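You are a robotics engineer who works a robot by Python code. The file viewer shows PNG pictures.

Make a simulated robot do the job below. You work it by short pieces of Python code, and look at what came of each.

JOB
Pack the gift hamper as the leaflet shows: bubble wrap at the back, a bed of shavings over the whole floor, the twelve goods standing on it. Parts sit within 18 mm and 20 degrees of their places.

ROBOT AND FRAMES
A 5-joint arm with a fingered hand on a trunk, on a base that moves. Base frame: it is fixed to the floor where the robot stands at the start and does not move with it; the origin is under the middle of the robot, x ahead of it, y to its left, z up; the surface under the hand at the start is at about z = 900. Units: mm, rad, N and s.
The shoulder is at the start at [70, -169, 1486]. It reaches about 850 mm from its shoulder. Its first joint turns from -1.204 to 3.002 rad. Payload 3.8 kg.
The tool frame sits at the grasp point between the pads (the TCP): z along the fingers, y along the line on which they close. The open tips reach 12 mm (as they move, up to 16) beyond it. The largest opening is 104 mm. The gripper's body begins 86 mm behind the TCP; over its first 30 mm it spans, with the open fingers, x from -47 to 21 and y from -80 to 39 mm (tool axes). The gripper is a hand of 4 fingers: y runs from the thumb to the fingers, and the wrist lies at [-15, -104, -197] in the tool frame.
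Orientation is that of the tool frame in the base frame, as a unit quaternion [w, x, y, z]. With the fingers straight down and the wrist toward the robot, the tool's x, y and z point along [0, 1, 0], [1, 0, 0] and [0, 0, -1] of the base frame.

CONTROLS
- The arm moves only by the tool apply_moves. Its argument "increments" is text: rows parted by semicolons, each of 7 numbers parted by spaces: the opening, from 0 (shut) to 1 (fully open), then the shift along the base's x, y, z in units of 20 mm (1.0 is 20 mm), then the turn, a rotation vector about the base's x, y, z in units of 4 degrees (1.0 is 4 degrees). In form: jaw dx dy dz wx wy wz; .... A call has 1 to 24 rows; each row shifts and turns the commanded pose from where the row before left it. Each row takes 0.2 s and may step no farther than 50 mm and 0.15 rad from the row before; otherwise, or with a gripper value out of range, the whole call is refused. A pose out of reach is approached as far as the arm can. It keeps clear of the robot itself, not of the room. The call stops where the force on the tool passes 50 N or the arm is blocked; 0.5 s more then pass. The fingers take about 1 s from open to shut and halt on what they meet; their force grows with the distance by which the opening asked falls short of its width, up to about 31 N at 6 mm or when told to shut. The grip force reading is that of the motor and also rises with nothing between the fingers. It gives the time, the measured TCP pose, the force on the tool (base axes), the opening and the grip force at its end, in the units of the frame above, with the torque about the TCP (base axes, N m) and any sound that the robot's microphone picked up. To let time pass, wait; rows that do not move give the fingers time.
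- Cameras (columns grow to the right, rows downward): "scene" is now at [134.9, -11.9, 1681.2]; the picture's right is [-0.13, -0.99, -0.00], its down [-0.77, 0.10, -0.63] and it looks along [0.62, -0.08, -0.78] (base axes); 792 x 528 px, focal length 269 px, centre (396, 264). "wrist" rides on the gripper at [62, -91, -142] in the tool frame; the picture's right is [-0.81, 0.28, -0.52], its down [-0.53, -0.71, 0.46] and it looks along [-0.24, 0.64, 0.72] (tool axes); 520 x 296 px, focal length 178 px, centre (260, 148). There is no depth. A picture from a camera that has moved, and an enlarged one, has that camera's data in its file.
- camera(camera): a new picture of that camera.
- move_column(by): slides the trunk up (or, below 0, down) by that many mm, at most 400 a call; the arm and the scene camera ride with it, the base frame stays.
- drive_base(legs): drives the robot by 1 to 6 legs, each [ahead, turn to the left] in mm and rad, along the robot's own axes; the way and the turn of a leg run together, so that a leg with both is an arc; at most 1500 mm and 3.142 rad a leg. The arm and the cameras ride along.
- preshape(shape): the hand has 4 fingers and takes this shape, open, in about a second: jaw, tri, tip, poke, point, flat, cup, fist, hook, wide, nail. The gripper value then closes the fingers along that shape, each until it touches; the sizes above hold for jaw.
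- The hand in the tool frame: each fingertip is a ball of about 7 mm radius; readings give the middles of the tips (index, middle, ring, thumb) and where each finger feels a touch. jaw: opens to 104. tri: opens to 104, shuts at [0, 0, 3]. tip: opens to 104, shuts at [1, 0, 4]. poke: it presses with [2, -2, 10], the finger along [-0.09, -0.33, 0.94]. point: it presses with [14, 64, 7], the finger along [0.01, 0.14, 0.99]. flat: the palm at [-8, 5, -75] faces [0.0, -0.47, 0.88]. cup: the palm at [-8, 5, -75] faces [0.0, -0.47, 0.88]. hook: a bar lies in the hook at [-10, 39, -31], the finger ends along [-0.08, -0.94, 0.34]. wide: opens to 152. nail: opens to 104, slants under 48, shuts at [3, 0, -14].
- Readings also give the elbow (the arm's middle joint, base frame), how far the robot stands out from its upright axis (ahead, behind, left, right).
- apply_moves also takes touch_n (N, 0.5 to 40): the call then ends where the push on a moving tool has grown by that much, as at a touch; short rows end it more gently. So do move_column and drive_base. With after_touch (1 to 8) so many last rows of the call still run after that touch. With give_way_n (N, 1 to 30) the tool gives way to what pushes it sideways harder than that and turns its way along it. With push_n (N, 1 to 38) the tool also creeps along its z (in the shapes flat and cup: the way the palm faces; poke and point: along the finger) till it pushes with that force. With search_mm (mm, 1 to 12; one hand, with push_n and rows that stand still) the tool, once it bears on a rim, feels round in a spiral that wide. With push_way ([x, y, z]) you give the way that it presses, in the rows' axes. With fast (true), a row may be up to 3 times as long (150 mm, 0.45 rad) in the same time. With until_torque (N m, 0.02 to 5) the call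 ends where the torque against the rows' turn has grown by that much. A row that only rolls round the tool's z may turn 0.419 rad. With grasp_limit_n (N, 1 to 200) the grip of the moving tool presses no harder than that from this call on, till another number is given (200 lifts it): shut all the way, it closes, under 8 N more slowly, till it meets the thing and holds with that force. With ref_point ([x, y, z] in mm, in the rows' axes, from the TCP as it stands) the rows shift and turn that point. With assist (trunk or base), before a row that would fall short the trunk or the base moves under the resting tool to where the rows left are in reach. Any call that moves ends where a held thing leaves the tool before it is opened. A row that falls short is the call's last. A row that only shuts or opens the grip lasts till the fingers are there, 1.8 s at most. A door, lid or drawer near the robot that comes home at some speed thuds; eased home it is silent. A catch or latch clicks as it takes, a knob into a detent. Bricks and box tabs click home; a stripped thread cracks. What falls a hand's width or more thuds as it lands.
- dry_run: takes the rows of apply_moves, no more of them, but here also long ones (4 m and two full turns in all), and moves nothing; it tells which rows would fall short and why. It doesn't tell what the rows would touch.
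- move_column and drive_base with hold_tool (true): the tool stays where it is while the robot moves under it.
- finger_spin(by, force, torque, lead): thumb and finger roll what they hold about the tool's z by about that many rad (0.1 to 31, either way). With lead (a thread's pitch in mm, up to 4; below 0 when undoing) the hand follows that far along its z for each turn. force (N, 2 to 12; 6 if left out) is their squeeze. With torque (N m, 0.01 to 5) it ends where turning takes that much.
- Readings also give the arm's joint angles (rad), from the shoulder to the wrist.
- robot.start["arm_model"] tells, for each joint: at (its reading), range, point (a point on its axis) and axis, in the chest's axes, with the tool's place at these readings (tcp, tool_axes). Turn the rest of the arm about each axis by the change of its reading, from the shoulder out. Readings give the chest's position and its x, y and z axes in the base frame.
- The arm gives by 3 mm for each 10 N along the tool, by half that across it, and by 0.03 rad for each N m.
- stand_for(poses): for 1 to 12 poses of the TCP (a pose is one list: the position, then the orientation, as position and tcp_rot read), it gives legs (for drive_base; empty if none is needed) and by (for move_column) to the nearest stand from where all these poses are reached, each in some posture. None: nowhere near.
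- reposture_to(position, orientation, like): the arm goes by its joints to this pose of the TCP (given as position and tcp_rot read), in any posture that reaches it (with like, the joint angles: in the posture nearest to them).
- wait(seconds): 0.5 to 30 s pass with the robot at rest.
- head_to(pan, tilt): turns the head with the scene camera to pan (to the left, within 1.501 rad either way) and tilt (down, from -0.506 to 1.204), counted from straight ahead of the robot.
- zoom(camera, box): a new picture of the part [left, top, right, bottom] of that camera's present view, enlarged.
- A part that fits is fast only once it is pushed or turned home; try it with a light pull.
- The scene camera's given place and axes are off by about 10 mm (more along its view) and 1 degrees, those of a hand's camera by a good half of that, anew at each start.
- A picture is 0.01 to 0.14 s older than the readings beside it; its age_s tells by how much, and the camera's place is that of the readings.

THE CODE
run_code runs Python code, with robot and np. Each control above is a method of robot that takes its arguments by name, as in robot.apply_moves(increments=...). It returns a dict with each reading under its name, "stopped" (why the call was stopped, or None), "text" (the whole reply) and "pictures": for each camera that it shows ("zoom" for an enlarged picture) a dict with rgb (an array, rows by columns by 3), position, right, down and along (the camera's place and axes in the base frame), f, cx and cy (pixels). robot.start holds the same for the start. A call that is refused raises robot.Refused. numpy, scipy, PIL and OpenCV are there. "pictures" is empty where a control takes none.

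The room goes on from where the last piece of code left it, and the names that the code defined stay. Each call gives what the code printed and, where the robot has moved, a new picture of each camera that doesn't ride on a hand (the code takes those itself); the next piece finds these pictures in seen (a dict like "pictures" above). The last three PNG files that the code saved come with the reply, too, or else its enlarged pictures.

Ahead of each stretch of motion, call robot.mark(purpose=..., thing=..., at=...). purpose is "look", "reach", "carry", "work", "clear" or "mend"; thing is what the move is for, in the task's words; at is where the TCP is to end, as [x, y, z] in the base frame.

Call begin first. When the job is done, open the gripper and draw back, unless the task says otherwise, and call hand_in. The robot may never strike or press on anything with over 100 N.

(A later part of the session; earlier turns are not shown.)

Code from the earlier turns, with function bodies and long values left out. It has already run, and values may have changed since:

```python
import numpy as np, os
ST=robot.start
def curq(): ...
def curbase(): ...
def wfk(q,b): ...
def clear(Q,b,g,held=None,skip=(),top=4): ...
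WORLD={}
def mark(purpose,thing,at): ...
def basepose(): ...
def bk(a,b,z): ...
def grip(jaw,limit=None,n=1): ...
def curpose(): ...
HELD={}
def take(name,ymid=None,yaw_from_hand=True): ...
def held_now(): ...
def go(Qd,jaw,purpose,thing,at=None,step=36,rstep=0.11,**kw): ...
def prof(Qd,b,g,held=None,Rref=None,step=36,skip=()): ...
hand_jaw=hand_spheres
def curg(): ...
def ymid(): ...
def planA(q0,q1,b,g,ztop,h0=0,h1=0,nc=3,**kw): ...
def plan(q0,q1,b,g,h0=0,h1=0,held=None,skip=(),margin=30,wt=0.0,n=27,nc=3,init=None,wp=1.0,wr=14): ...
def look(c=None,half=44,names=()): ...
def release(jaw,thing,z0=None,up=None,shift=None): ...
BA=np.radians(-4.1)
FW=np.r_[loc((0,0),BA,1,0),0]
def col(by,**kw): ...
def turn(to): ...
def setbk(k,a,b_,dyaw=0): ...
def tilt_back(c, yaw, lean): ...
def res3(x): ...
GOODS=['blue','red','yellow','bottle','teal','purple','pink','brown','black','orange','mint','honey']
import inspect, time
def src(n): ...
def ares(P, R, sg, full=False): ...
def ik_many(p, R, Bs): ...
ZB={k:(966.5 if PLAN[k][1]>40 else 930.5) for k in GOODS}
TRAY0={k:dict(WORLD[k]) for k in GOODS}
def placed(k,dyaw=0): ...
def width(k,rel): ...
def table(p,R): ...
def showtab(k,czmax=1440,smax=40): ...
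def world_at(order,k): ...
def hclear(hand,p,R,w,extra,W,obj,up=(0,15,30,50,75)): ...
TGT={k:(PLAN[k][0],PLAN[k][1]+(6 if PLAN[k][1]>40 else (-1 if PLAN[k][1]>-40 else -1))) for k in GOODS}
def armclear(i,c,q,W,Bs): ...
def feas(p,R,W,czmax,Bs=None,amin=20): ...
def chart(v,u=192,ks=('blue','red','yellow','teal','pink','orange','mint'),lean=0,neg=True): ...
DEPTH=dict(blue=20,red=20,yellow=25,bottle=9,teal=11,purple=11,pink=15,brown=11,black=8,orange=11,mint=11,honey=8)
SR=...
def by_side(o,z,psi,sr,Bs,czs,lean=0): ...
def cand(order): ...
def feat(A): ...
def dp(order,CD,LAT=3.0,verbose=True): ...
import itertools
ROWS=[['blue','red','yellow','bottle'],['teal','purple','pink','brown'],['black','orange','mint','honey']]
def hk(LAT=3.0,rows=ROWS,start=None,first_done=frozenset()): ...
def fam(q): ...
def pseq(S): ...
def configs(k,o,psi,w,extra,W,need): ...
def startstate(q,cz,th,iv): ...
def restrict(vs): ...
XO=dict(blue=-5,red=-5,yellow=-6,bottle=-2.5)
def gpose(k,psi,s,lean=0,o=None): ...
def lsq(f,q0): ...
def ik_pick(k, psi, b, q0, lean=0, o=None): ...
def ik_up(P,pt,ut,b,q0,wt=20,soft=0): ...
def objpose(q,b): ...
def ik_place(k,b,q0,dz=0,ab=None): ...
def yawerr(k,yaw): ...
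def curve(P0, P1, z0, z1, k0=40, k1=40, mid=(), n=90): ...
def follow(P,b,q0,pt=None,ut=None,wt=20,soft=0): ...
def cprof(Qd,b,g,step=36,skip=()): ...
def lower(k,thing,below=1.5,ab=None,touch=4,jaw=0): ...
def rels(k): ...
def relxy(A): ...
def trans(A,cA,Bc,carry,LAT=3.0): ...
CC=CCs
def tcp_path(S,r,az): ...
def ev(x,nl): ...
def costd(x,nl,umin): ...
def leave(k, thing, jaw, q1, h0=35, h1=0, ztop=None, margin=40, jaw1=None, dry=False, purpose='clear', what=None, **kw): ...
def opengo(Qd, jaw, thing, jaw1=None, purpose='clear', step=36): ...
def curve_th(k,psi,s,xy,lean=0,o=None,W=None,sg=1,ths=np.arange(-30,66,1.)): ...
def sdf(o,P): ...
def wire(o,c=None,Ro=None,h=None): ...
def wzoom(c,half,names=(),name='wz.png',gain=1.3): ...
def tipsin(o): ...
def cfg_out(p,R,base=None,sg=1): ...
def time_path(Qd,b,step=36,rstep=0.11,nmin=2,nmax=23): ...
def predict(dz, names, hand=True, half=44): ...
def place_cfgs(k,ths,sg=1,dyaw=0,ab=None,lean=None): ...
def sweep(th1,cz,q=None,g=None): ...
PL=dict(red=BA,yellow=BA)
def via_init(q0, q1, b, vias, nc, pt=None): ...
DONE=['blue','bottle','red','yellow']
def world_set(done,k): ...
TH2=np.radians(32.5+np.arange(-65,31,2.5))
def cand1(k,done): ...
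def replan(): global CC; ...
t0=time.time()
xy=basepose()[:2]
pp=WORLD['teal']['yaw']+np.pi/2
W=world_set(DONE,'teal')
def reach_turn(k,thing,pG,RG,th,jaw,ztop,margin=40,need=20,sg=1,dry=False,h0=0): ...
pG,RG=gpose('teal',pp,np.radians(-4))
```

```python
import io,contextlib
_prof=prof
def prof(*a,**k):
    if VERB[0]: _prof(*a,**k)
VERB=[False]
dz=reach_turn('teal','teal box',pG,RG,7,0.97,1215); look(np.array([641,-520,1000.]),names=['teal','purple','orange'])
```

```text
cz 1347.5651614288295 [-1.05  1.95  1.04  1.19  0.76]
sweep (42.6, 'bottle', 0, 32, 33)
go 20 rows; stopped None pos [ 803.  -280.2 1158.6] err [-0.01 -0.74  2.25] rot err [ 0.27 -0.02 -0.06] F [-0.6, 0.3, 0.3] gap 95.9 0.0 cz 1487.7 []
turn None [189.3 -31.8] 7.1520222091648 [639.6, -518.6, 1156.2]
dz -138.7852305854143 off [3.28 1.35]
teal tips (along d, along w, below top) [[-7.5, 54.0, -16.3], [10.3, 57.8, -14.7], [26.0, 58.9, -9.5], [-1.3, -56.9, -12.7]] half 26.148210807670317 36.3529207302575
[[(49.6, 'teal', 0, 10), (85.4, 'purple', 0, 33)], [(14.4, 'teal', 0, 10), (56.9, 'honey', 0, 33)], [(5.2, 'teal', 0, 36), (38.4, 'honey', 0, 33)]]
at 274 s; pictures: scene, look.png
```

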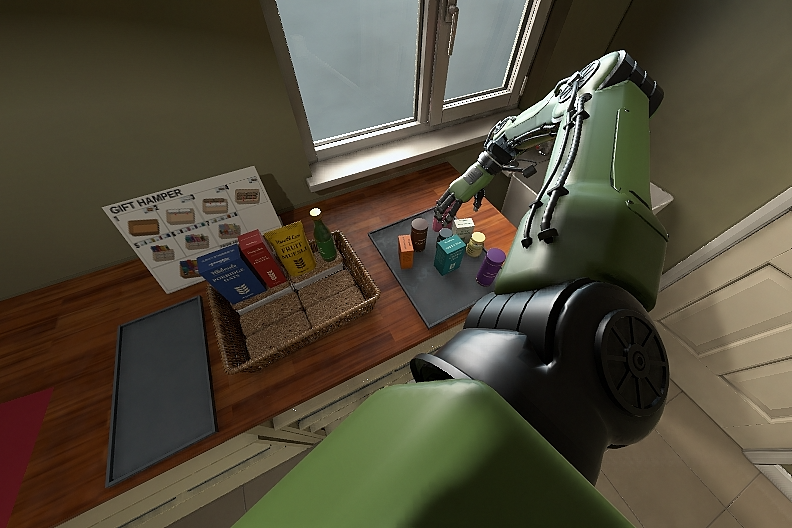

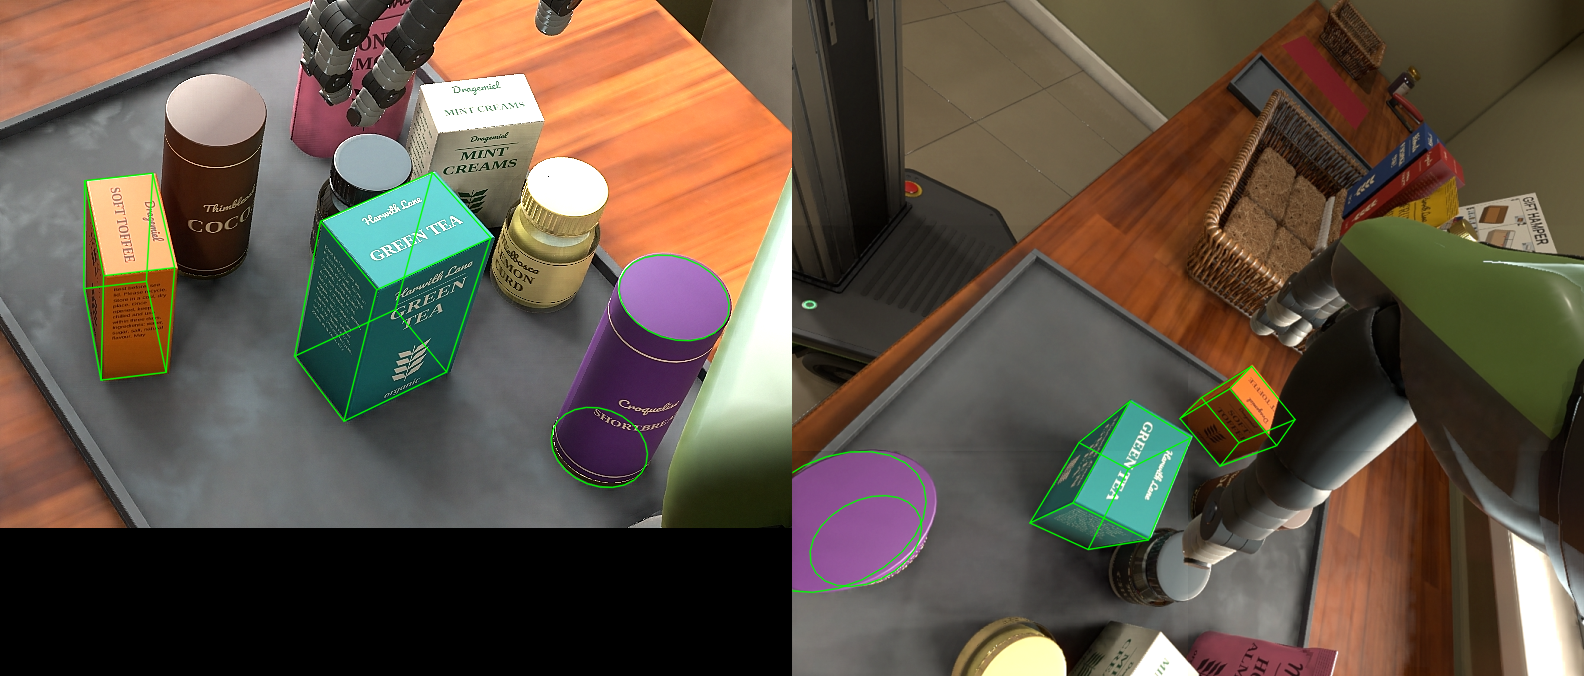

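```python
def down_grip(k,dz,lim=14,tol=6):
    r=col(dz); predict(0,[k]); p,R=curpose(); o=WORLD[k]; c=R.T@(np.array([o['x'],o['y'],p[2]])-p); print('centre in tool',c.round(1))
    assert abs(c[1])<tol and not ST.get('touch')
    r=grip(0,lim); t=r.get('touch'); print(t,r['force'])
    take(k,ymid() if t and t[0] and t[3] else None); look(held_now()[0]+[0,0,70])
down_grip('teal',dz+1)
```

```text
col -137.8 stopped None pos [638.6, -519.5, 1020.8] F [-0.2, 0.5, 0.5] gap 95.9 0.1 cz 1348.7 []
teal tips (along d, along w, below top) [[-8.6, 53.0, -12.8], [9.2, 56.9, -11.0], [24.9, 58.0, -5.8], [-1.9, -57.9, -9.6]] half 26.148210807670317 36.3529207302575
[[(6.5, 'teal', 0, 7), (39.4, 'honey', 0, 33)], [(6.5, 'teal', 0, 7), (39.4, 'honey', 0, 33)], [(6.5, 'teal', 0, 7), (39.4, 'honey', 0, 33)]]
centre in tool [-2.8 -0.7  0.2]
{'stopped': None, 'time_s': 278.3, 'position': [638.4, -517.8, 1018.8], 'tcp_rot': [0.035, 0.056, 0.998, 0.0], 'force': [0.1, 1.1, -0.9], 'finger_gap': 73.6, 'finger_force': 14.0, 'joint angles': [-1.045, 1.946, 0.0, 1.045, 0.0, 1.189, 0.757], 'robot x, y, heading': [187.5, -30.3, 0.122], 'chest position': [188.3, -31.5, 1348.6]}
   mean force : [0.0, 0.01, -0.05]
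   touch : [[7.7, 40.8, -12.2], [-10.9, 39.9, 3.8], [-28.9, 38.8, 0.2], [1.5, -33.3, 3.0]]
   joints allow a turn about the tool's z of : [0.0, 0.0]
[[5.9, 48.8, 4.9], [-10.7, 45.5, 4.1], [-27.9, 45.3, 0.4], [0.6, -39.6, 2.8]]
[[7.7, 40.8, -12.2], [-10.9, 39.9, 3.8], [-28.9, 38.8, 0.2], [1.5, -33.3, 3.0]] [0.1, 1.1, -0.9]
held teal bottom centre in tool [  4.83   3.3  114.28]
held at [ 482.13 -121.4 ] 904.4742833608943 yaw -2.3154023463483546 tilt 0.0
at 278 s; pictures: scene, look.png
```

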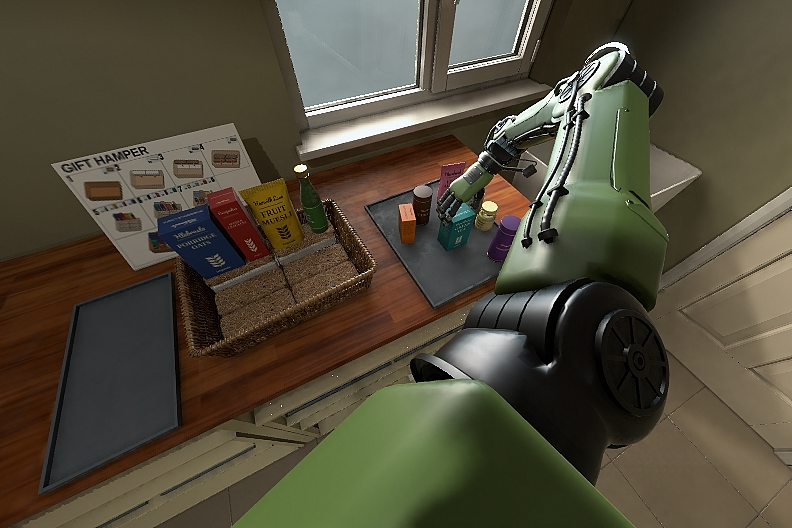

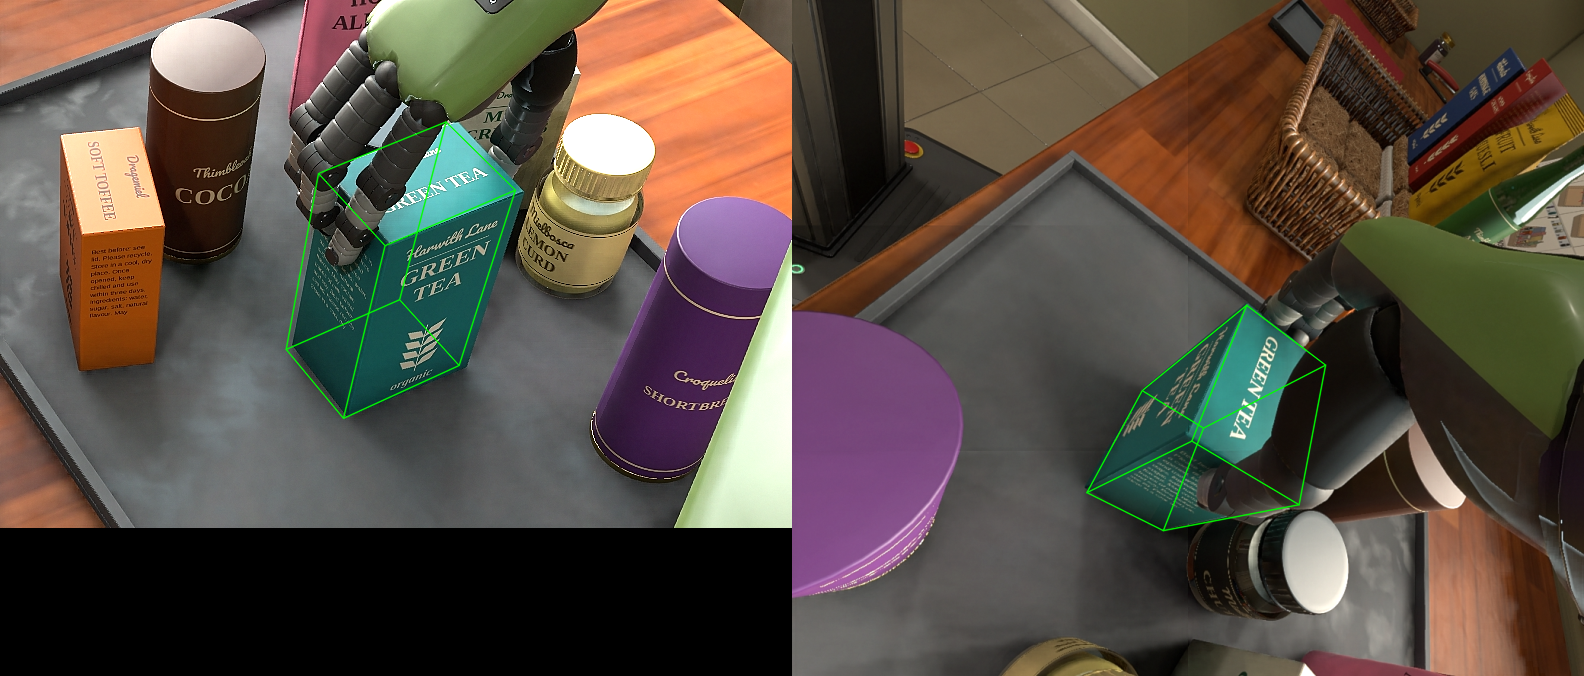

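```python
print(sweep(49,1486))
for th in (48,49,51):
    (t_,cz1,q1),=place_cfgs('teal',[th]); print(th,cz1,q1,sweep(th,1486,q1))
b=curbase()
for t in range(24,50,2): print(t,clear(q1,np.r_[b[:2],1486,np.radians(t)],curg(),HELD['S'],top=2),clear(curq(),np.r_[b[:2],1486,np.radians(t)],curg(),HELD['S'],top=1))
```

```text
(-26.0, 'bottle', 0, 61, 42)
48 1339 [-0.77  2.14  1.73  0.24  1.6 ] (3.1, 'red', 0, 71, 34)
49 1351 [-0.79  2.11  1.72  0.23  1.57] (4.0, 'red', 0, 71, 36)
51 1374 [-0.82  2.04  1.71  0.21  1.53] (-3.3, 'red', 0, 32, 36)
24 [(9.8, 'bottle', 0, 63), (36.1, 'yellow', 0, 31)] [(38.9, 'orange', 0, 58)]
26 [(14.6, 'bottle', 0, 63), (20.3, 'yellow', 0, 63)] [(42.8, 'orange', 0, 58)]
28 [(7.8, 'yellow', 0, 63), (20.1, 'bottle', 0, 62)] [(47.0, 'basket', 0, 63)]
30 [(6.8, 'yellow', 0, 63), (26.7, 'bottle', 0, 61)] [(42.8, 'basket', 0, 63)]
32 [(6.6, 'yellow', 0, 63), (29.9, 'red', 0, 18)] [(42.6, 'basket', 0, 60)]
34 [(7.3, 'yellow', 0, 63), (14.1, 'red', 0, 20)] [(26.5, 'bottle', 0, 63)]
36 [(-3.7, 'red', 0, 32), (8.7, 'yellow', 0, 63)] [(13.4, 'bottle', 0, 63)]
38 [(-2.8, 'red', 0, 32), (17.4, 'yellow', 0, 62)] [(-2.5, 'bottle', 0, 62)]
40 [(-0.7, 'red', 0, 32), (21.7, 'yellow', 0, 62)] [(-9.1, 'bottle', 0, 62)]
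42 [(10.2, 'red', 0, 63), (11.5, 'blue', 0, 71)] [(-24.1, 'bottle', 0, 61)]
44 [(13.5, 'blue', 0, 71), (17.3, 'red', 0, 70)] [(-12.6, 'yellow', 0, 62)]
46 [(17.9, 'blue', 0, 71), (23.7, 'red', 0, 69)] [(-13.3, 'yellow', 0, 62)]
48 [(23.2, 'blue', 0, 71), (27.4, 'red', 0, 61)] [(-17.1, 'yellow', 0, 64)]
at 278 s; pictures: none, as the robot has not moved
```

```python
def carry_turn(k,thing,th,back=38,cz=1486,need=22,sg=1,dyaw=0,wt=12,dry=False):
    b=curbase(); bt=np.array([b[0],b[1],cz,np.radians(th)]); (t_,cz1,q1)=place_cfgs(k,[th],sg,dyaw)[0]; pT=wfk(q1,np.r_[b[:2],cz1,bt[3]])[0]
    c1=objpose(q1,bt)[0]; qm=ik_up(c1-back*FW,HELD['ct'],HELD['Ro'][:,2],bt,q1); b0=np.r_[b[:2],cz,b[3]]
    Qa=plan(curq(),qm,b0,curg(),held=HELD['S'],margin=30,wt=wt,nc=2); sw=sweep(th,cz,qm); ca=clear(Qa,b0,curg(),HELD['S'],top=1)[0]; print('cz1',cz1,q1,'mid',qm,objpose(qm,bt),'sweep',sw,'arm',ca)
    if dry: cprof(Qa,b0,curg()); return
    assert sw[0]>need and ca[0]>need
    mark('carry',thing,pT); col(cz-b[2]); Qa[0]=curq(); go(Qa,0,'carry',thing,at=pT); turn(np.radians(th)); return pT
def final_in(k,thing,sg=1,dyaw=0,need=6,wt=12,margin=22,dry=False,**kw):
    b=curbase(); (t_,cz1,q1)=place_cfgs(k,[np.degrees(b[3])],sg,dyaw)[0]; pT=wfk(q1,np.r_[b[:2],cz1,b[3]])[0]
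    Qd=plan(curq(),q1,b,curg(),held=HELD['S'],margin=margin,wt=wt,nc=kw.pop('nc',2),**kw); c=clear(Qd,b,curg(),HELD['S'],top=2); print('cz1',cz1,q1,c)
    if dry: cprof(Qd,b,curg()); return
    assert c[0][0]>need
    go(Qd,0,'carry',thing,at=pT,step=30); dz=ZB[k]-held_now()[0][2]; print('dz',dz); predict(dz+8,[]); return dz
carry_turn('teal','teal box',49,back=42,dry=True)
```

```text
cz1 1351 [-0.79  2.11  1.72  0.23  1.57] mid [-0.79  2.12  1.76  0.38  1.34] (array([ 764.21,   94.52, 1068.2 ]), np.float64(0.2325381249984678), np.float64(0.0)) sweep (50.7, 'red', 0, 69, 39) arm (38.7, 'orange', 28, 63)
[ 653. -496. 1042.] yaw -5 tilt 0.2 [-1.02  1.96  1.12  1.11  0.81] [(57.3, 'black', 61), (64.9, 'orange', 63)]
[ 669. -465. 1042.] yaw -8 tilt 0.1 [-0.97  1.98  1.23  0.99  0.9 ] [(42.9, 'orange', 63), (57.9, 'brown', 62)]
[ 682. -434. 1044.] yaw -11 tilt 0.1 [-0.93  2.01  1.35  0.85  0.99] [(38.7, 'orange', 63), (55.0, 'brown', 61)]
[ 691. -401. 1048.] yaw -15 tilt 0.1 [-0.89  2.03  1.47  0.72  1.09] [(40.6, 'orange', 63), (55.9, 'brown', 61)]
[ 698. -369. 1054.] yaw -19 tilt 0.0 [-0.84  2.06  1.58  0.59  1.19] [(45.5, 'orange', 62), (68.3, 'brown', 61)]
[ 701. -336. 1063.] yaw -23 tilt 0.0 [-0.8   2.1   1.7   0.45  1.29] [(53.3, 'orange', 61), (74.2, 'basket', 60)]
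[ 702. -322. 1068.] yaw -24 tilt 0.0 [-0.79  2.12  1.76  0.38  1.34] [(63.9, 'orange', 61), (72.3, 'basket', 60)]
at 278 s; pictures: none, as the robot has not moved
```

```python
carry_turn('teal','teal box',49,back=26)
dz=final_in('teal','teal box'); look(held_now()[0]+[0,0,30],50,names=['blue','B1'])
```

```text
cz1 1351 [-0.79  2.11  1.72  0.23  1.57] mid [-0.79  2.11  1.74  0.33  1.42] (array([ 780.17,   93.38, 1068.2 ]), np.float64(0.11944787726621342), np.float64(0.0)) sweep (33.6, 'red', 0, 71, 33) arm (39.8, 'orange', 29, 63)
col 137.4 stopped None pos [639.3, -519.9, 1156.3] F [-0.2, -1.0, -1.2] gap 72.8 13.7 cz 1486.4 [('touch', [[6.5, 40.2, -11.1], [-11.0, 40.5, 4.3], [-27.1, 39.0, -0.6], [0.1, -34.4, 2.3]])]
go 7 rows; stopped None pos [ 708.8 -337.1 1184.2] err [ 0.29 -1.75  1.27] rot err [ 0.21  0.04 -0.07] F [-0.4, -0.4, 0.1] gap 72.8 14.3 cz 1486.4 [('touch', [[6.6, 40.2, -10.9], [-10.8, 39.2, 4.2], [-27.1, 38.9, -0.3], [1.1, -33.4, 1.6]])]
turn None [188.9 -32.1] 48.78658760832224 [778.2, 87.5, 1182.6]
cz1 1348 [-0.79  2.12  1.72  0.23  1.58] [(32.5, 'blue', 80, 71), (50.0, 'red', 80, 61)]
go 3 rows; stopped None pos [ 803.3   86.9 1184.8] err [ 0.62 -1.1  -1.05] rot err [ 0.26 -0.12 -0.13] F [-0.2, 0.3, -1.6] gap 74.4 13.9 cz 1486.5 [('touch', [[7.4, 39.3, -11.3], [-10.4, 38.6, 3.8], [-27.9, 39.1, 0.3], [-0.2, -34.7, 2.5]])]
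dz -136.99928966095786
[[(26.9, 'blue', 0, 32), (28.3, 'basket', 0, 60)], [(21.9, 'A2', 0, 63), (23.9, 'basket', 0, 60)], [(8.3, 'B1', 0, 58), (16.0, 'B2', 0, 58)]]
held at [-133.48   -0.08] 1070.4992896609579 yaw -0.12531455273428532 tilt 0.2907783261619906
at 287 s; pictures: scene, look.png
```

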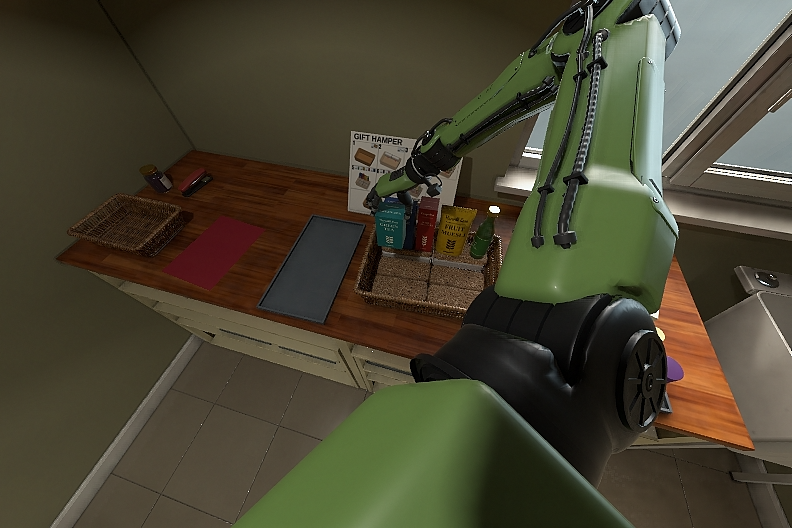

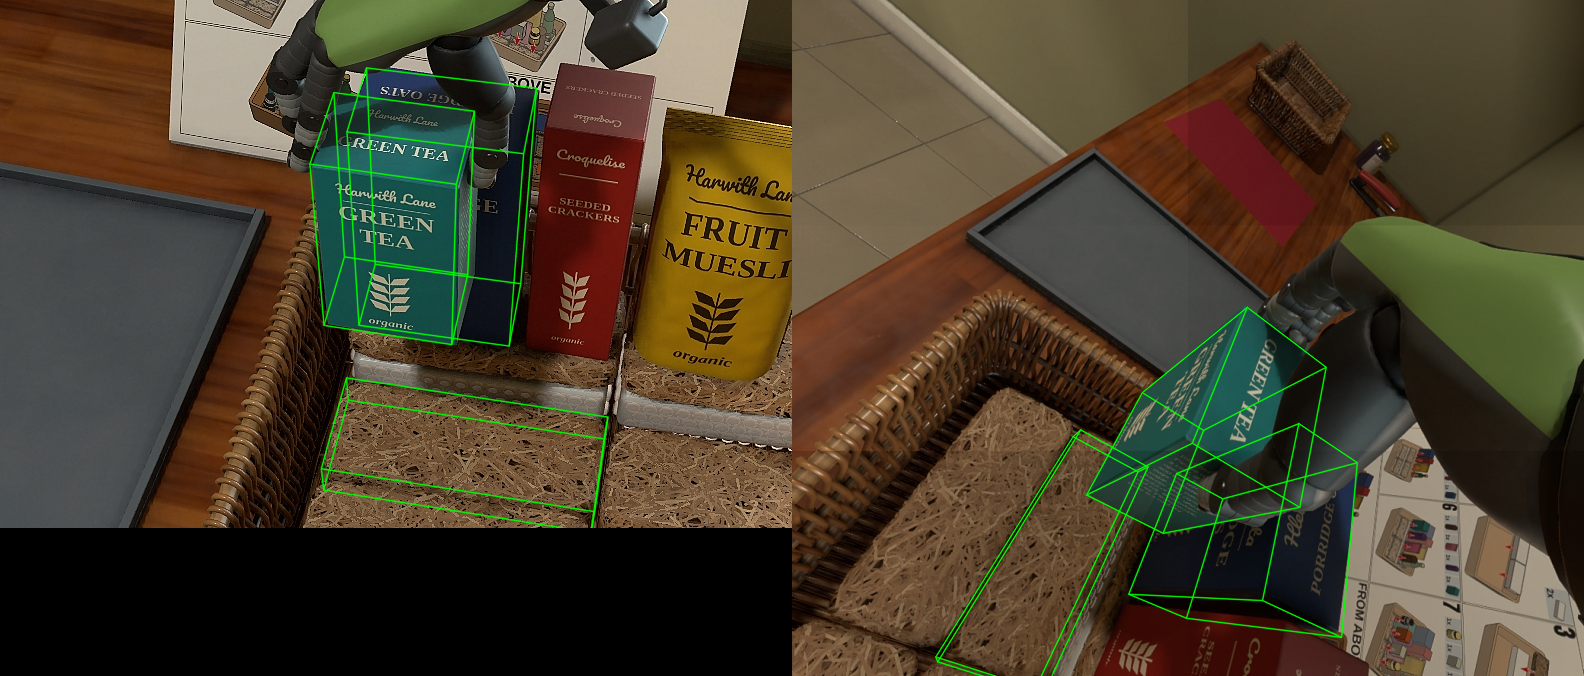

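```python
t0=ST['time_s']; r=col(dz-2.5,touch_n=5); print(r['torque'],ST['time_s']-t0); look(held_now()[0]+[0,0,50],50,names=['blue']); print(clear(curq(),curbase(),92,None,top=3))
```

```text
col -139.5 stopped None pos [802.4, 87.6, 1047.1] F [-0.1, -0.9, -0.9] gap 74.4 14.0 cz 1347.1 [('touch', [[7.5, 40.2, -11.6], [-10.6, 38.4, 3.8], [-27.0, 39.2, -0.4], [-0.9, -33.9, 2.9]])]
[-0.02, 0.01, -0.02] 9.199999999999989
held at [-134.35   -0.83] 932.8145426315075 yaw 0.10696262234126253 tilt 0.43861809388747613
[(21.5, 'blue', 0, 48), (24.7, 'red', 0, 52), (37.2, 'basket', 0, 10)]
at 296 s; pictures: scene, look.png
```

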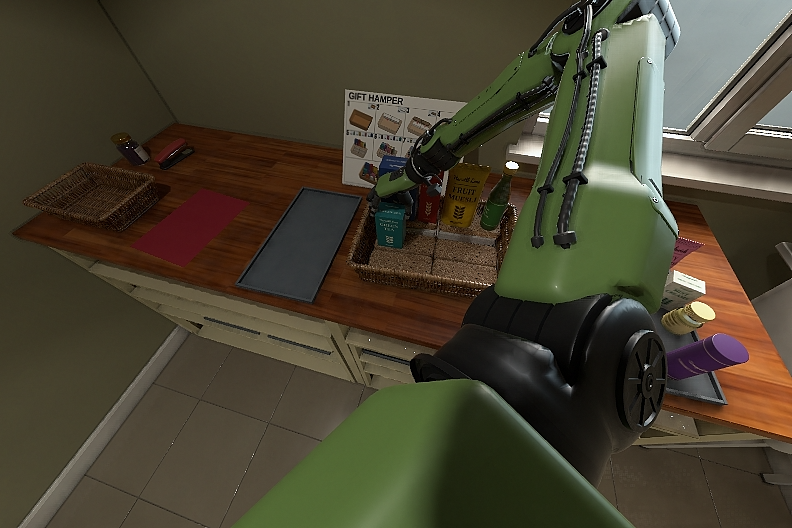

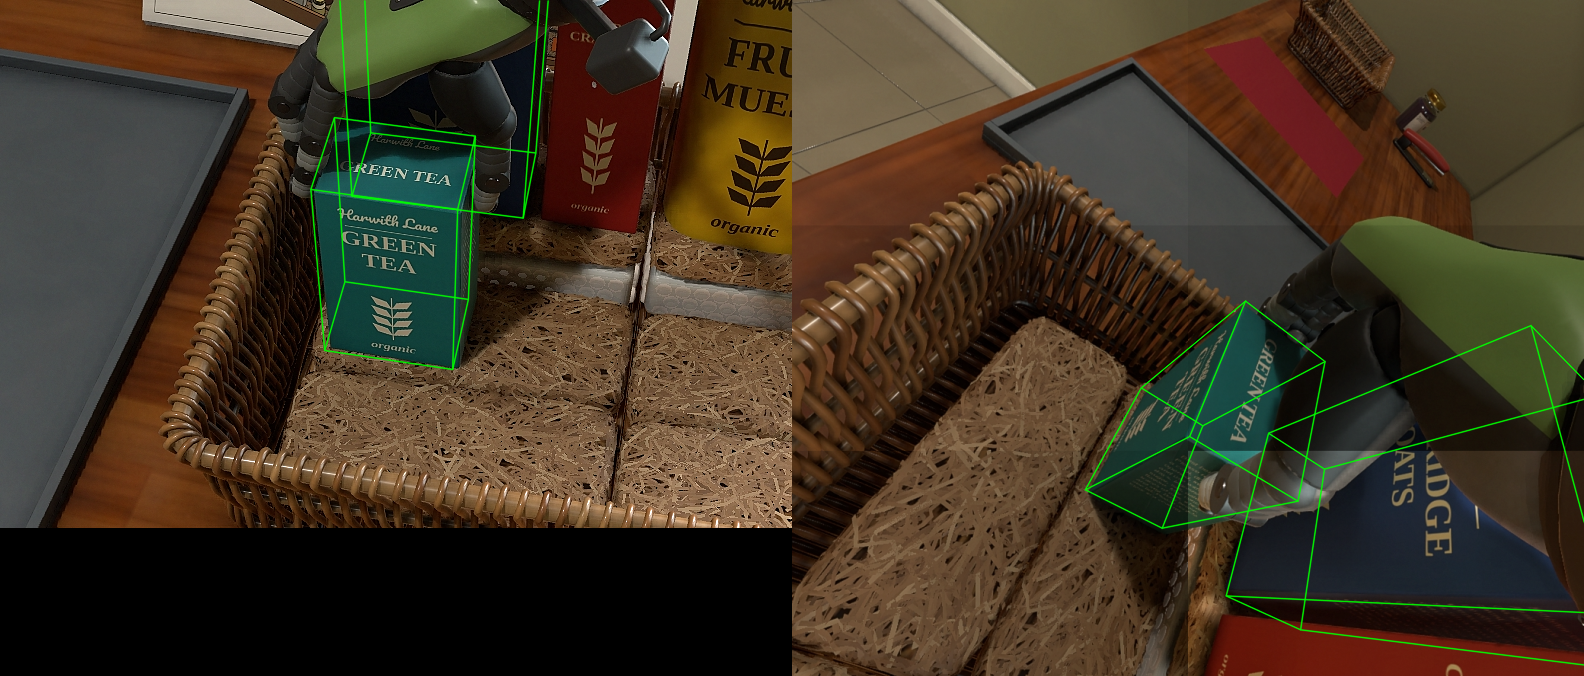

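```python
r=col(-2.5); print(held_now(),r['torque'])
```

```text
col -2.5 stopped None pos [804.0, 88.4, 1045.3] F [0.9, -1.6, 5.4] gap 74.3 13.7 cz 1343.9 [('touch', [[7.5, 39.9, -11.1], [-11.1, 38.1, 4.1], [-27.2, 39.1, -0.3], [-0.3, -35.6, 2.9]])]
(array([808.13,  92.64, 931.02]), np.float64(-0.06969997516263518), np.float64(0.5080023435655963)) [0.0, -0.04, -0.01]
at 296 s; pictures: scene
```

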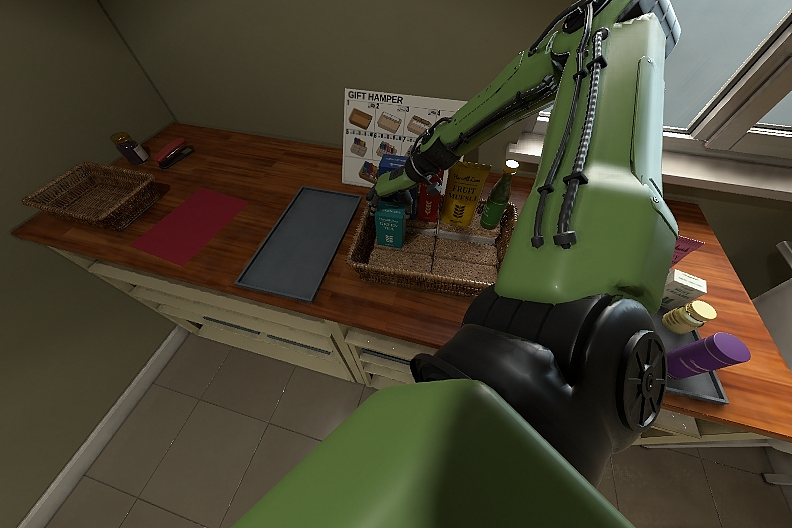

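```python
ZB.update({k:931.8 for k in ROWS[1]+ROWS[2]})
for k in ('B1','B2','C1','C2'): WORLD[k]['z1']=931.8
release(0.92,'teal box',z0=931.8); DONE.append('teal')
XO['pink']=-3; DEPTH['pink']=18; PL['pink']=BA; W=world_set(DONE,'pink'); xy=basepose()[:2]
for s in (12,15,18,21,24):
    A={t:(c,q) for t,c,q in curve_th('pink',WORLD['pink']['yaw'],s,xy) if c>1150}
    print('s',s,'pick',[(t,A[t][0],A[t][1][2].round(2)) for t in sorted(A)[::4]],max(A))
    for dy in (0,4):
        Bq={t:(c,q) for t,c,q in curve_th('pink',BA+np.radians(dy),s,xy,o=placed('pink'))}
        print('    dy',dy,[(t,Bq[t][0],Bq[t][1][[0,4]].round(2).tolist()) for t in sorted(Bq)[:7:2]],hclear(hand_jaw,*gpose('pink',BA+np.radians(dy),np.radians(s),0,placed('pink')),14,16,W,placed('pink'))[:2])
look(bk(-100,20,1020),50,names=['teal','blue'])
```

```text
set teal [-135.27    0.94] 931.0222563934647 0.1064855910143399 tilt 0.5080023435655963
open [[5.4, 55.9, 4.0], [-10.9, 54.5, 3.9], [-28.4, 55.4, -0.1], [-0.8, -56.4, 2.5]] None [-0.2, 0.0, 0.5] []
col 141.0 stopped None pos [805.1, 87.6, 1185.0] F [0.1, 0.4, 0.2] gap 95.5 0.0 cz 1486.5 []
s 12 pick [(np.float64(4.0), 1162, np.float64(0.6)), (np.float64(8.0), 1224, np.float64(0.69)), (np.float64(12.0), 1261, np.float64(0.69)), (np.float64(16.0), 1288, np.float64(0.67)), (np.float64(20.0), 1309, np.float64(0.63)), (np.float64(24.0), 1324, np.float64(0.56)), (np.float64(28.0), 1333, np.float64(0.48)), (np.float64(32.0), 1333, np.float64(0.37))] 33.0
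    dy 0 [(np.float64(45.0), 1486, [-1.08, 2.68])] (11.575606339416247, 'yellow')
    dy 4 [(np.float64(31.0), 1432, [-1.08, 2.9]), (np.float64(33.0), 1439, [-1.08, 2.86]), (np.float64(35.0), 1446, [-1.08, 2.81]), (np.float64(37.0), 1453, [-1.07, 2.76])] (10.712037764514903, 'yellow')
s 15 pick [(np.float64(7.0), 1164, np.float64(0.57)), (np.float64(11.0), 1225, np.float64(0.64)), (np.float64(15.0), 1260, np.float64(0.63)), (np.float64(19.0), 1284, np.float64(0.59)), (np.float64(23.0), 1302, np.float64(0.52)), (np.float64(27.0), 1311, np.float64(0.43)), (np.float64(31.0), 1307, np.float64(0.32))] 31.0
    dy 0 [(np.float64(34.0), 1438, [-1.06, 2.89]), (np.float64(36.0), 1445, [-1.06, 2.84]), (np.float64(38.0), 1452, [-1.05, 2.79]), (np.float64(40.0), 1460, [-1.04, 2.73])] (11.345454498143997, 'yellow')
    dy 4 [(np.float64(29.0), 1405, [-0.99, 2.89]), (np.float64(31.0), 1415, [-1.0, 2.84]), (np.float64(33.0), 1424, [-1.0, 2.79]), (np.float64(35.0), 1433, [-1.0, 2.74])] (10.350453407128736, 'yellow')
s 18 pick [(np.float64(10.0), 1159, np.float64(0.5)), (np.float64(14.0), 1222, np.float64(0.56)), (np.float64(18.0), 1254, np.float64(0.53)), (np.float64(22.0), 1274, np.float64(0.47)), (np.float64(26.0), 1282, np.float64(0.38))] 29.0
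    dy 0 [(np.float64(31.0), 1410, [-0.99, 2.9]), (np.float64(33.0), 1419, [-0.99, 2.85]), (np.float64(35.0), 1428, [-0.99, 2.79]), (np.float64(37.0), 1438, [-0.98, 2.73])] (11.10023650680943, 'yellow')
    dy 4 [(np.float64(27.0), 1378, [-0.92, 2.89]), (np.float64(29.0), 1390, [-0.93, 2.84]), (np.float64(31.0), 1402, [-0.94, 2.79]), (np.float64(33.0), 1413, [-0.94, 2.73])] (9.977204071372007, 'yellow')
s 21 pick [(np.float64(15.0), 1183, np.float64(0.44)), (np.float64(19.0), 1224, np.float64(0.43)), (np.float64(23.0), 1241, np.float64(0.35))] 25.0
    dy 0 [(np.float64(29.0), 1385, [-0.91, 2.9]), (np.float64(31.0), 1397, [-0.92, 2.84]), (np.float64(33.0), 1408, [-0.92, 2.78]), (np.float64(35.0), 1419, [-0.92, 2.72])] (10.84104636740711, 'yellow')
    dy 4 [(np.float64(26.0), 1356, [-0.85, 2.88]), (np.float64(28.0), 1371, [-0.87, 2.82]), (np.float64(30.0), 1385, [-0.88, 2.77]), (np.float64(32.0), 1398, [-0.89, 2.71])] (9.59373468425455, 'yellow')
Traceback (most recent call last):
  File "code176", line 7, in <module>
    print('s',s,'pick',[(t,A[t][0],A[t][1][2].round(2)) for t in sorted(A)[::4]],max(A))
                                                                                 ~~~^^^
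ValueError: max() iterable argument is empty
at 301 s; pictures: scene
```

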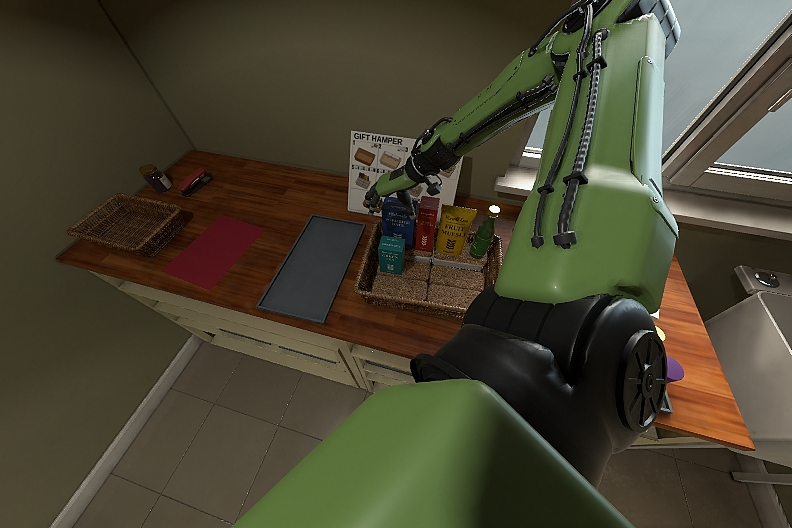

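```python
for ln in (6,12):
  for s in (15,18,21,24):
    A={t:(c,q) for t,c,q in curve_th('pink',WORLD['pink']['yaw'],s,xy,np.radians(ln)) if c>1150}
    if not A: continue
    Bq={t:(c,q) for t,c,q in curve_th('pink',BA+0.02,s,xy,np.radians(ln),o=placed('pink'))}
    print('lean',ln,'s',s,'pick',[(int(t),A[t][0],float(A[t][1][2].round(2))) for t in sorted(A)[-10::3]])
    print('     place',[(int(t),Bq[t][0],Bq[t][1][[0,4]].round(2).tolist()) for t in sorted(Bq)[:7:2]],hclear(hand_jaw,*gpose('pink',BA,np.radians(s),np.radians(ln),placed('pink')),14,16,W,placed('pink'))[:2])
look(bk(-100,20,1020),50,names=['teal','blue'])
```

```text
lean 6 s 15 pick [(24, 1340, 0.62), (27, 1351, 0.54), (30, 1356, 0.45), (33, 1355, 0.35)]
     place [(29, 1389, [-0.97, 2.89]), (31, 1396, [-0.97, 2.83]), (33, 1404, [-0.96, 2.77]), (35, 1412, [-0.95, 2.7])] (16.301646385809878, 'yellow')
lean 6 s 18 pick [(22, 1315, 0.61), (25, 1328, 0.54), (28, 1335, 0.45), (31, 1335, 0.35)]
     place [(27, 1361, [-0.89, 2.88]), (29, 1371, [-0.89, 2.82]), (31, 1381, [-0.89, 2.76]), (33, 1392, [-0.89, 2.69])] (15.947490687127356, 'yellow')
lean 6 s 21 pick [(21, 1291, 0.58), (24, 1304, 0.5), (27, 1311, 0.41), (30, 1308, 0.31)]
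     place [(25, 1332, [-0.81, 2.89]), (27, 1346, [-0.82, 2.83]), (29, 1359, [-0.83, 2.76]), (31, 1371, [-0.83, 2.69])] (15.56881289547971, 'yellow')
lean 6 s 24 pick [(18, 1248, 0.58), (21, 1267, 0.51), (24, 1279, 0.43), (27, 1281, 0.34)]
     place [(24, 1310, [-0.74, 2.88]), (26, 1326, [-0.76, 2.82]), (28, 1342, [-0.77, 2.74]), (30, 1357, [-0.77, 2.67])] (15.16709513736723, 'yellow')
lean 12 s 15 pick [(24, 1366, 0.67), (27, 1380, 0.58), (30, 1388, 0.47), (35, 1386, 0.26)]
     place [(26, 1346, [-0.9, 2.9]), (28, 1353, [-0.89, 2.83]), (30, 1360, [-0.88, 2.76]), (32, 1368, [-0.87, 2.67])] (21.71637297531955, 'yellow')
lean 12 s 18 pick [(22, 1342, 0.68), (25, 1357, 0.59), (28, 1367, 0.48), (31, 1370, 0.37)]
     place [(24, 1315, [-0.8, 2.9]), (26, 1326, [-0.81, 2.83]), (28, 1336, [-0.81, 2.75]), (30, 1346, [-0.8, 2.67])] (21.257249324206214, 'yellow')
lean 12 s 21 pick [(22, 1327, 0.63), (25, 1341, 0.53), (28, 1349, 0.42), (31, 1347, 0.31)]
     place [(23, 1290, [-0.72, 2.88]), (25, 1304, [-0.73, 2.81]), (27, 1317, [-0.74, 2.73]), (29, 1331, [-0.74, 2.64])] (20.76340214640213, 'yellow')
lean 12 s 24 pick [(20, 1297, 0.63), (23, 1314, 0.54), (26, 1324, 0.44), (29, 1325, 0.32)]
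     place [(22, 1265, [-0.65, 2.88]), (24, 1283, [-0.67, 2.8]), (26, 1300, [-0.68, 2.71]), (28, 1316, [-0.68, 2.62])] (20.236614733149775, 'yellow')
at 301 s; pictures: look.png
```

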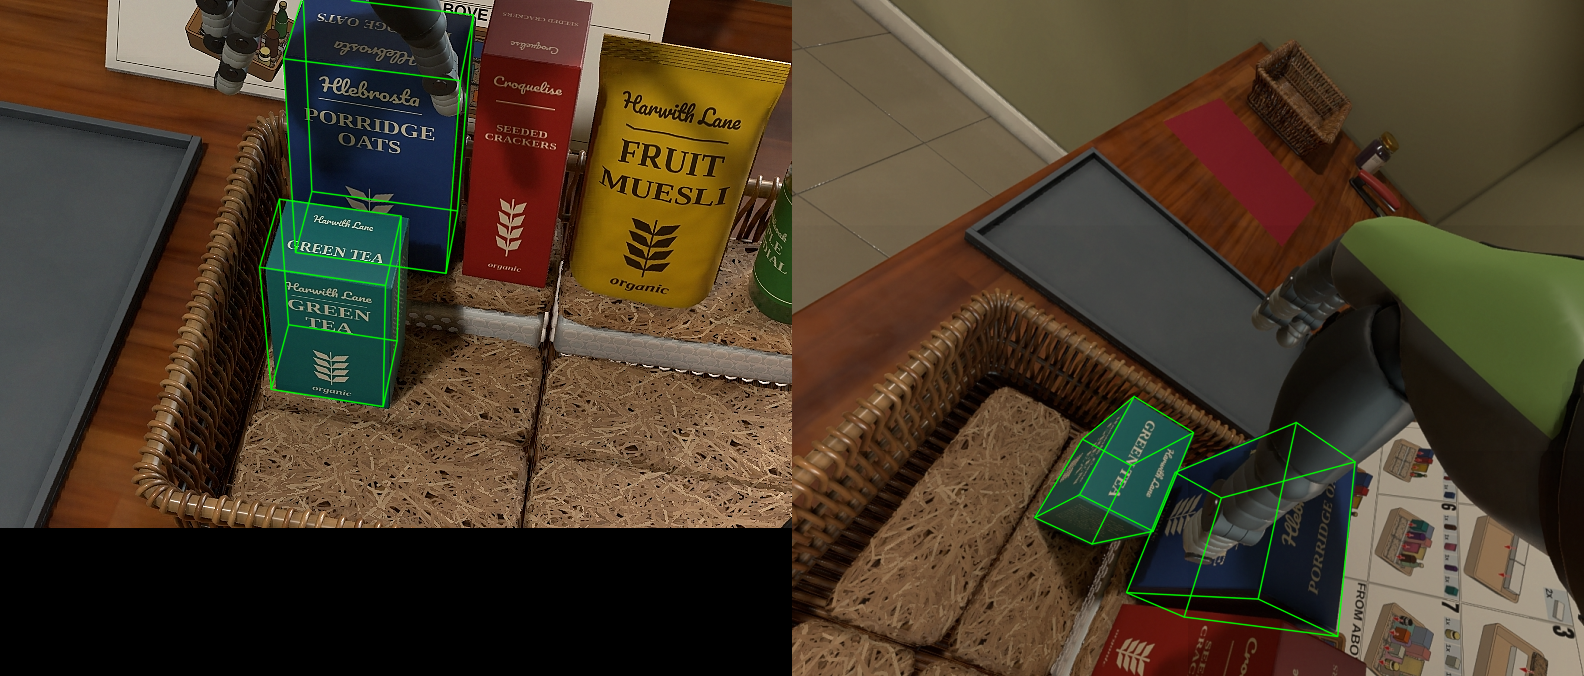

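```python
setbk('teal',-133.5,0.5)
print(sweep(28.5,1486))
pG,RG=gpose('pink',WORLD['pink']['yaw'],np.radians(17),np.radians(8))
b=np.r_[xy,1486,np.radians(28.5)]; (cz0,qg),=cfg_out(pG,RG,b[[0,1,3]]); print(cz0,qg)
VERB[0]=True; Qd=planA(curq(),qg,b,80,1210,margin=40); prof(Qd,b,80); VERB[0]=False
print(hclear(hand_jaw,pG,RG,14,28,W,WORLD['pink']),clear(qg,np.r_[xy,cz0,b[3]],44))
```

```text
(20.3, 'red', 0, 21, 33)
1354.0459561639693 [-0.75  1.43  0.47  0.73  2.18]
[ 819. -147. 1196.] [-21.  -3.  80.] elb 1579 29.7 yellow 32
[ 838. -175. 1207.] [-17.  -5.  76.] elb 1565 35.4 yellow 32
[ 854. -207. 1212.] [-13.  -5.  71.] elb 1553 39.6 bottle 21
[ 866. -240. 1212.] [-11.  -4.  65.] elb 1542 39.9 bottle 21
[ 874. -275. 1209.] [-9. -4. 60.] elb 1531 43.0 bottle 10
[ 878. -310. 1205.] [-8. -3. 54.] elb 1520 61.7 bottle 10
[ 879. -345. 1199.] [-7. -2. 49.] elb 1508 91.1 bottle 10
[ 877. -380. 1193.] [-5. -2. 43.] elb 1497 124.5 bottle 10
[ 873. -415. 1188.] [-4. -1. 38.] elb 1486 157.5 brown 33
[ 866. -450. 1182.] [-3. -1. 32.] elb 1476 145.2 brown 33
[ 857. -484. 1178.] [-2. -1. 27.] elb 1466 137.9 brown 33
[ 846. -518. 1174.] [-1. -0. 21.] elb 1457 130.7 pink 33
[ 834. -551. 1171.] [-1. -0. 15.] elb 1449 115.7 pink 33
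[ 819. -584. 1168.] [-0.  0.  9.] elb 1441 108.4 pink 33
[ 804. -616. 1166.] [-0.  0.  3.] elb 1434 107.6 pink 33
[ 797. -629. 1165.] [-0.  0. -0.] elb 1430 107.5 pink 33
(37.43384115520144, 'mint', 13.505398714895492) [(14.5, 'pink', 0, 33), (36.6, 'mint', 0, 33), (57.4, 'black', 0, 33), (90.0, 'brown', 0, 33)]
at 301 s; pictures: none, as the robot has not moved
```

```python
def turn_reach(k,thing,pG,RG,th,jaw,ztop,margin=40,need=18,sg=1,h0=0):
    mark('reach',thing,pG)
    if abs(np.radians(th)-curbase()[3])>0.02: assert sweep(th,curbase()[2])[0]>need; turn(np.radians(th))
    b=curbase(); (cz0,qg)=cfg_out(pG,RG,None,sg)[0]; print('cz',cz0,qg); j0=ST['finger_gap']/104
    Qd=planA(curq(),qg,b,104*(jaw+j0)/2,ztop,h0=h0,margin=margin); c=clear(Qd[8:],b,104*(jaw+j0)/2,top=1)[0]; print(c); assert c[0]>need
    go(Qd,lambda n:list(np.interp(np.arange(n),[n*0.2,n*0.8],[j0,jaw])),'reach',thing,at=pG)
    dz=pG[2]-ST['position'][2]; print('dz',dz,'off',np.array(ST['position'])[:2]-pG[:2]); predict(dz,[k]); return dz
dz=turn_reach('pink','pink pouch',pG,RG,28.5,0.43,1210); look(np.array([796,-632,1020.]),names=['pink','brown','mint'])
```

```text
turn None [187.6 -33.6] 28.366727144543866 [806.9, -133.7, 1186.8]
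cz 1353.9236859588952 [-0.75  1.43  0.49  0.71  2.18]
(39.6, 'bottle', 6, 21)
go 16 rows; stopped None pos [ 796.5 -626.9 1163. ] err [-0.2   2.47 -0.29] rot err [0.19 0.01 0.13] F [0.5, -0.3, -0.1] gap 44.2 0.0 cz 1485.3 []
dz -130.28583828510295 off [-0.2   2.47]
pink tips (along d, along w, below top) [[27.9, 12.0, -15.6], [28.1, -4.0, -19.7], [29.1, -21.1, -21.4], [-30.5, 5.9, -24.2]] half 22.0 38.0
[[(43.2, 'pink', 0, 33), (91.0, 'mint', 0, 33)], [(20.6, 'pink', 0, 32), (55.7, 'mint', 0, 33)], [(15.7, 'pink', 0, 32), (35.8, 'mint', 0, 33)]]
at 306 s; pictures: scene, look.png
```

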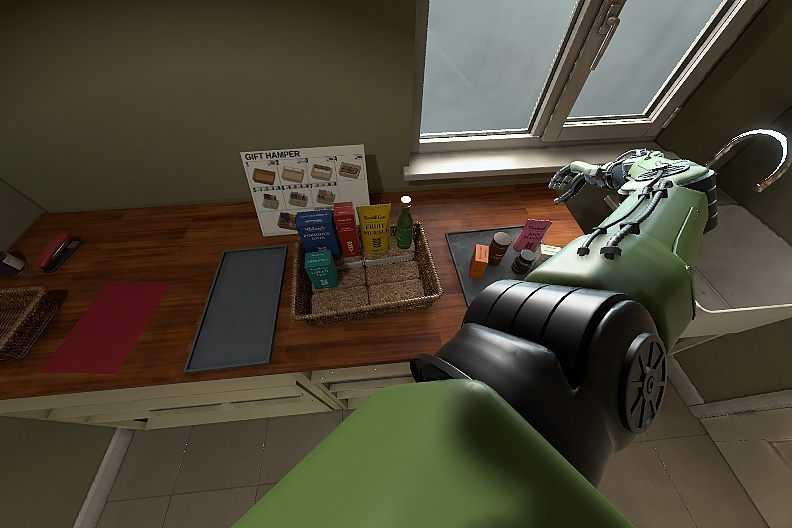

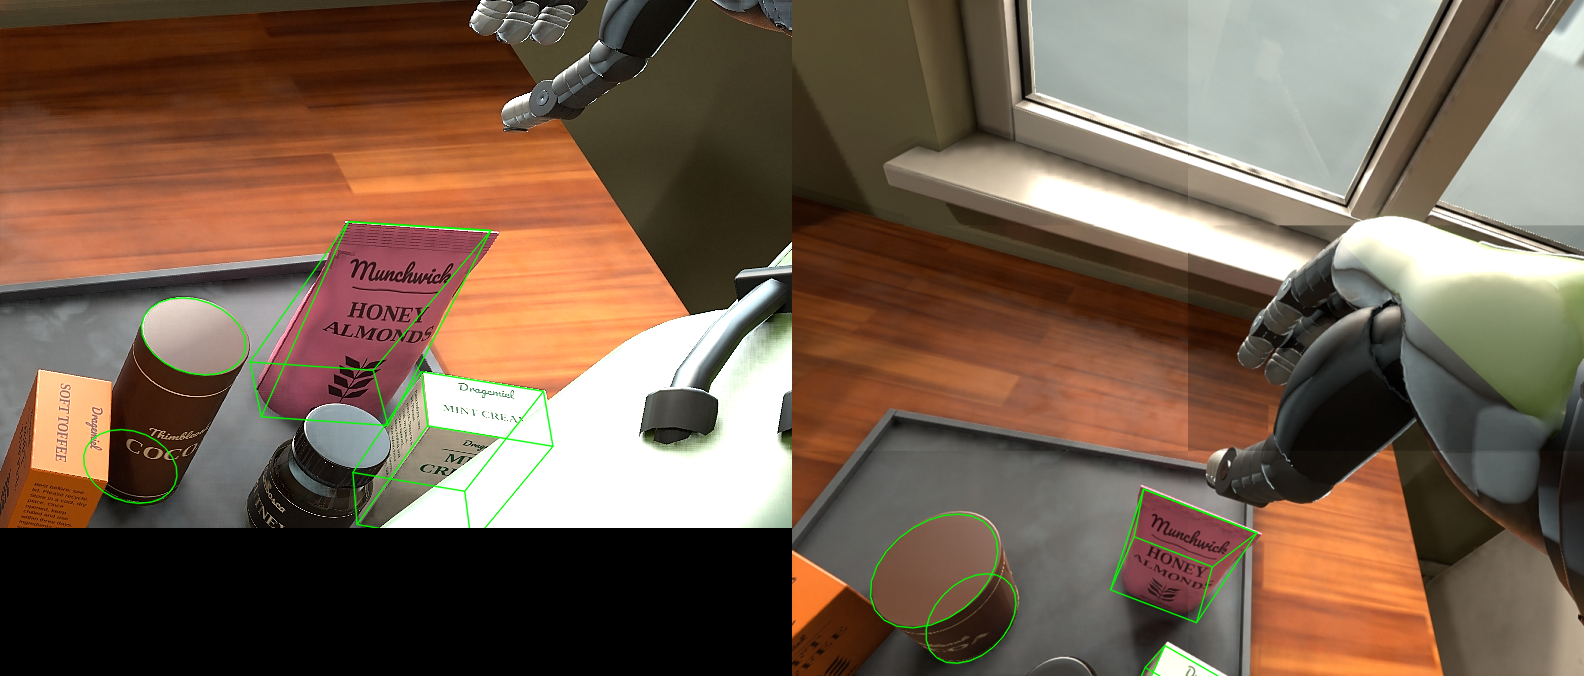

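```python
down_grip('pink',dz-2,lim=15)
b=curbase(); (t_,cz1,q1)=place_cfgs('pink',[np.degrees(b[3])],dyaw=1)[0]; print(cz1,q1)
```

```text
col -132.3 stopped None pos [797.3, -627.3, 1031.3] F [-0.3, -0.9, -0.5] gap 44.7 0.1 cz 1352.0 []
pink tips (along d, along w, below top) [[29.5, 12.6, -16.3], [29.0, -4.1, -21.2], [30.0, -21.2, -22.9], [-29.6, 5.8, -25.6]] half 22.0 38.0
[[(15.3, 'pink', 0, 33), (35.5, 'mint', 0, 33)], [(15.3, 'pink', 0, 33), (35.5, 'mint', 0, 33)], [(15.3, 'pink', 0, 33), (35.5, 'mint', 0, 33)]]
centre in tool [-4.8  0.2 -1.4]
{'stopped': None, 'time_s': 310.0, 'position': [797.5, -627.4, 1030.8], 'tcp_rot': [-0.031, 0.797, 0.582, 0.16], 'force': [0.9, -0.5, 0.3], 'finger_gap': 13.5, 'finger_force': 15.0, 'joint angles': [-0.75, 1.433, 0.0, 0.483, 0.0, 0.719, 2.182], 'robot x, y, heading': [183.3, -32.3, 0.498], 'chest position': [188.9, -31.5, 1352.0]}
   mean force : [0.08, -0.03, 0.23]
   touch : [[6.6, 5.4, 4.2], [-10.9, 6.3, 5.3], [-27.3, 3.9, 2.5], [0.1, -11.7, 4.6]]
   joints allow a turn about the tool's z of : [0.0, 0.0]
[[6.5, 11.7, 4.2], [-10.8, 11.4, 4.6], [-28.2, 8.6, 1.4], [0.3, -17.5, 2.3]]
[[6.6, 5.4, 4.2], [-10.9, 6.3, 5.3], [-27.3, 3.9, 2.5], [0.1, -11.7, 4.6]] [0.9, -0.5, 0.3]
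held pink bottom centre in tool [-41.41 -20.37 117.74]
held at [587.72  37.53] 904.4742833608943 yaw -14.805588774296755 tilt 0.0
1362 [-0.9   2.29  2.12 -0.77  2.86]
at 310 s; pictures: scene, look.png
```

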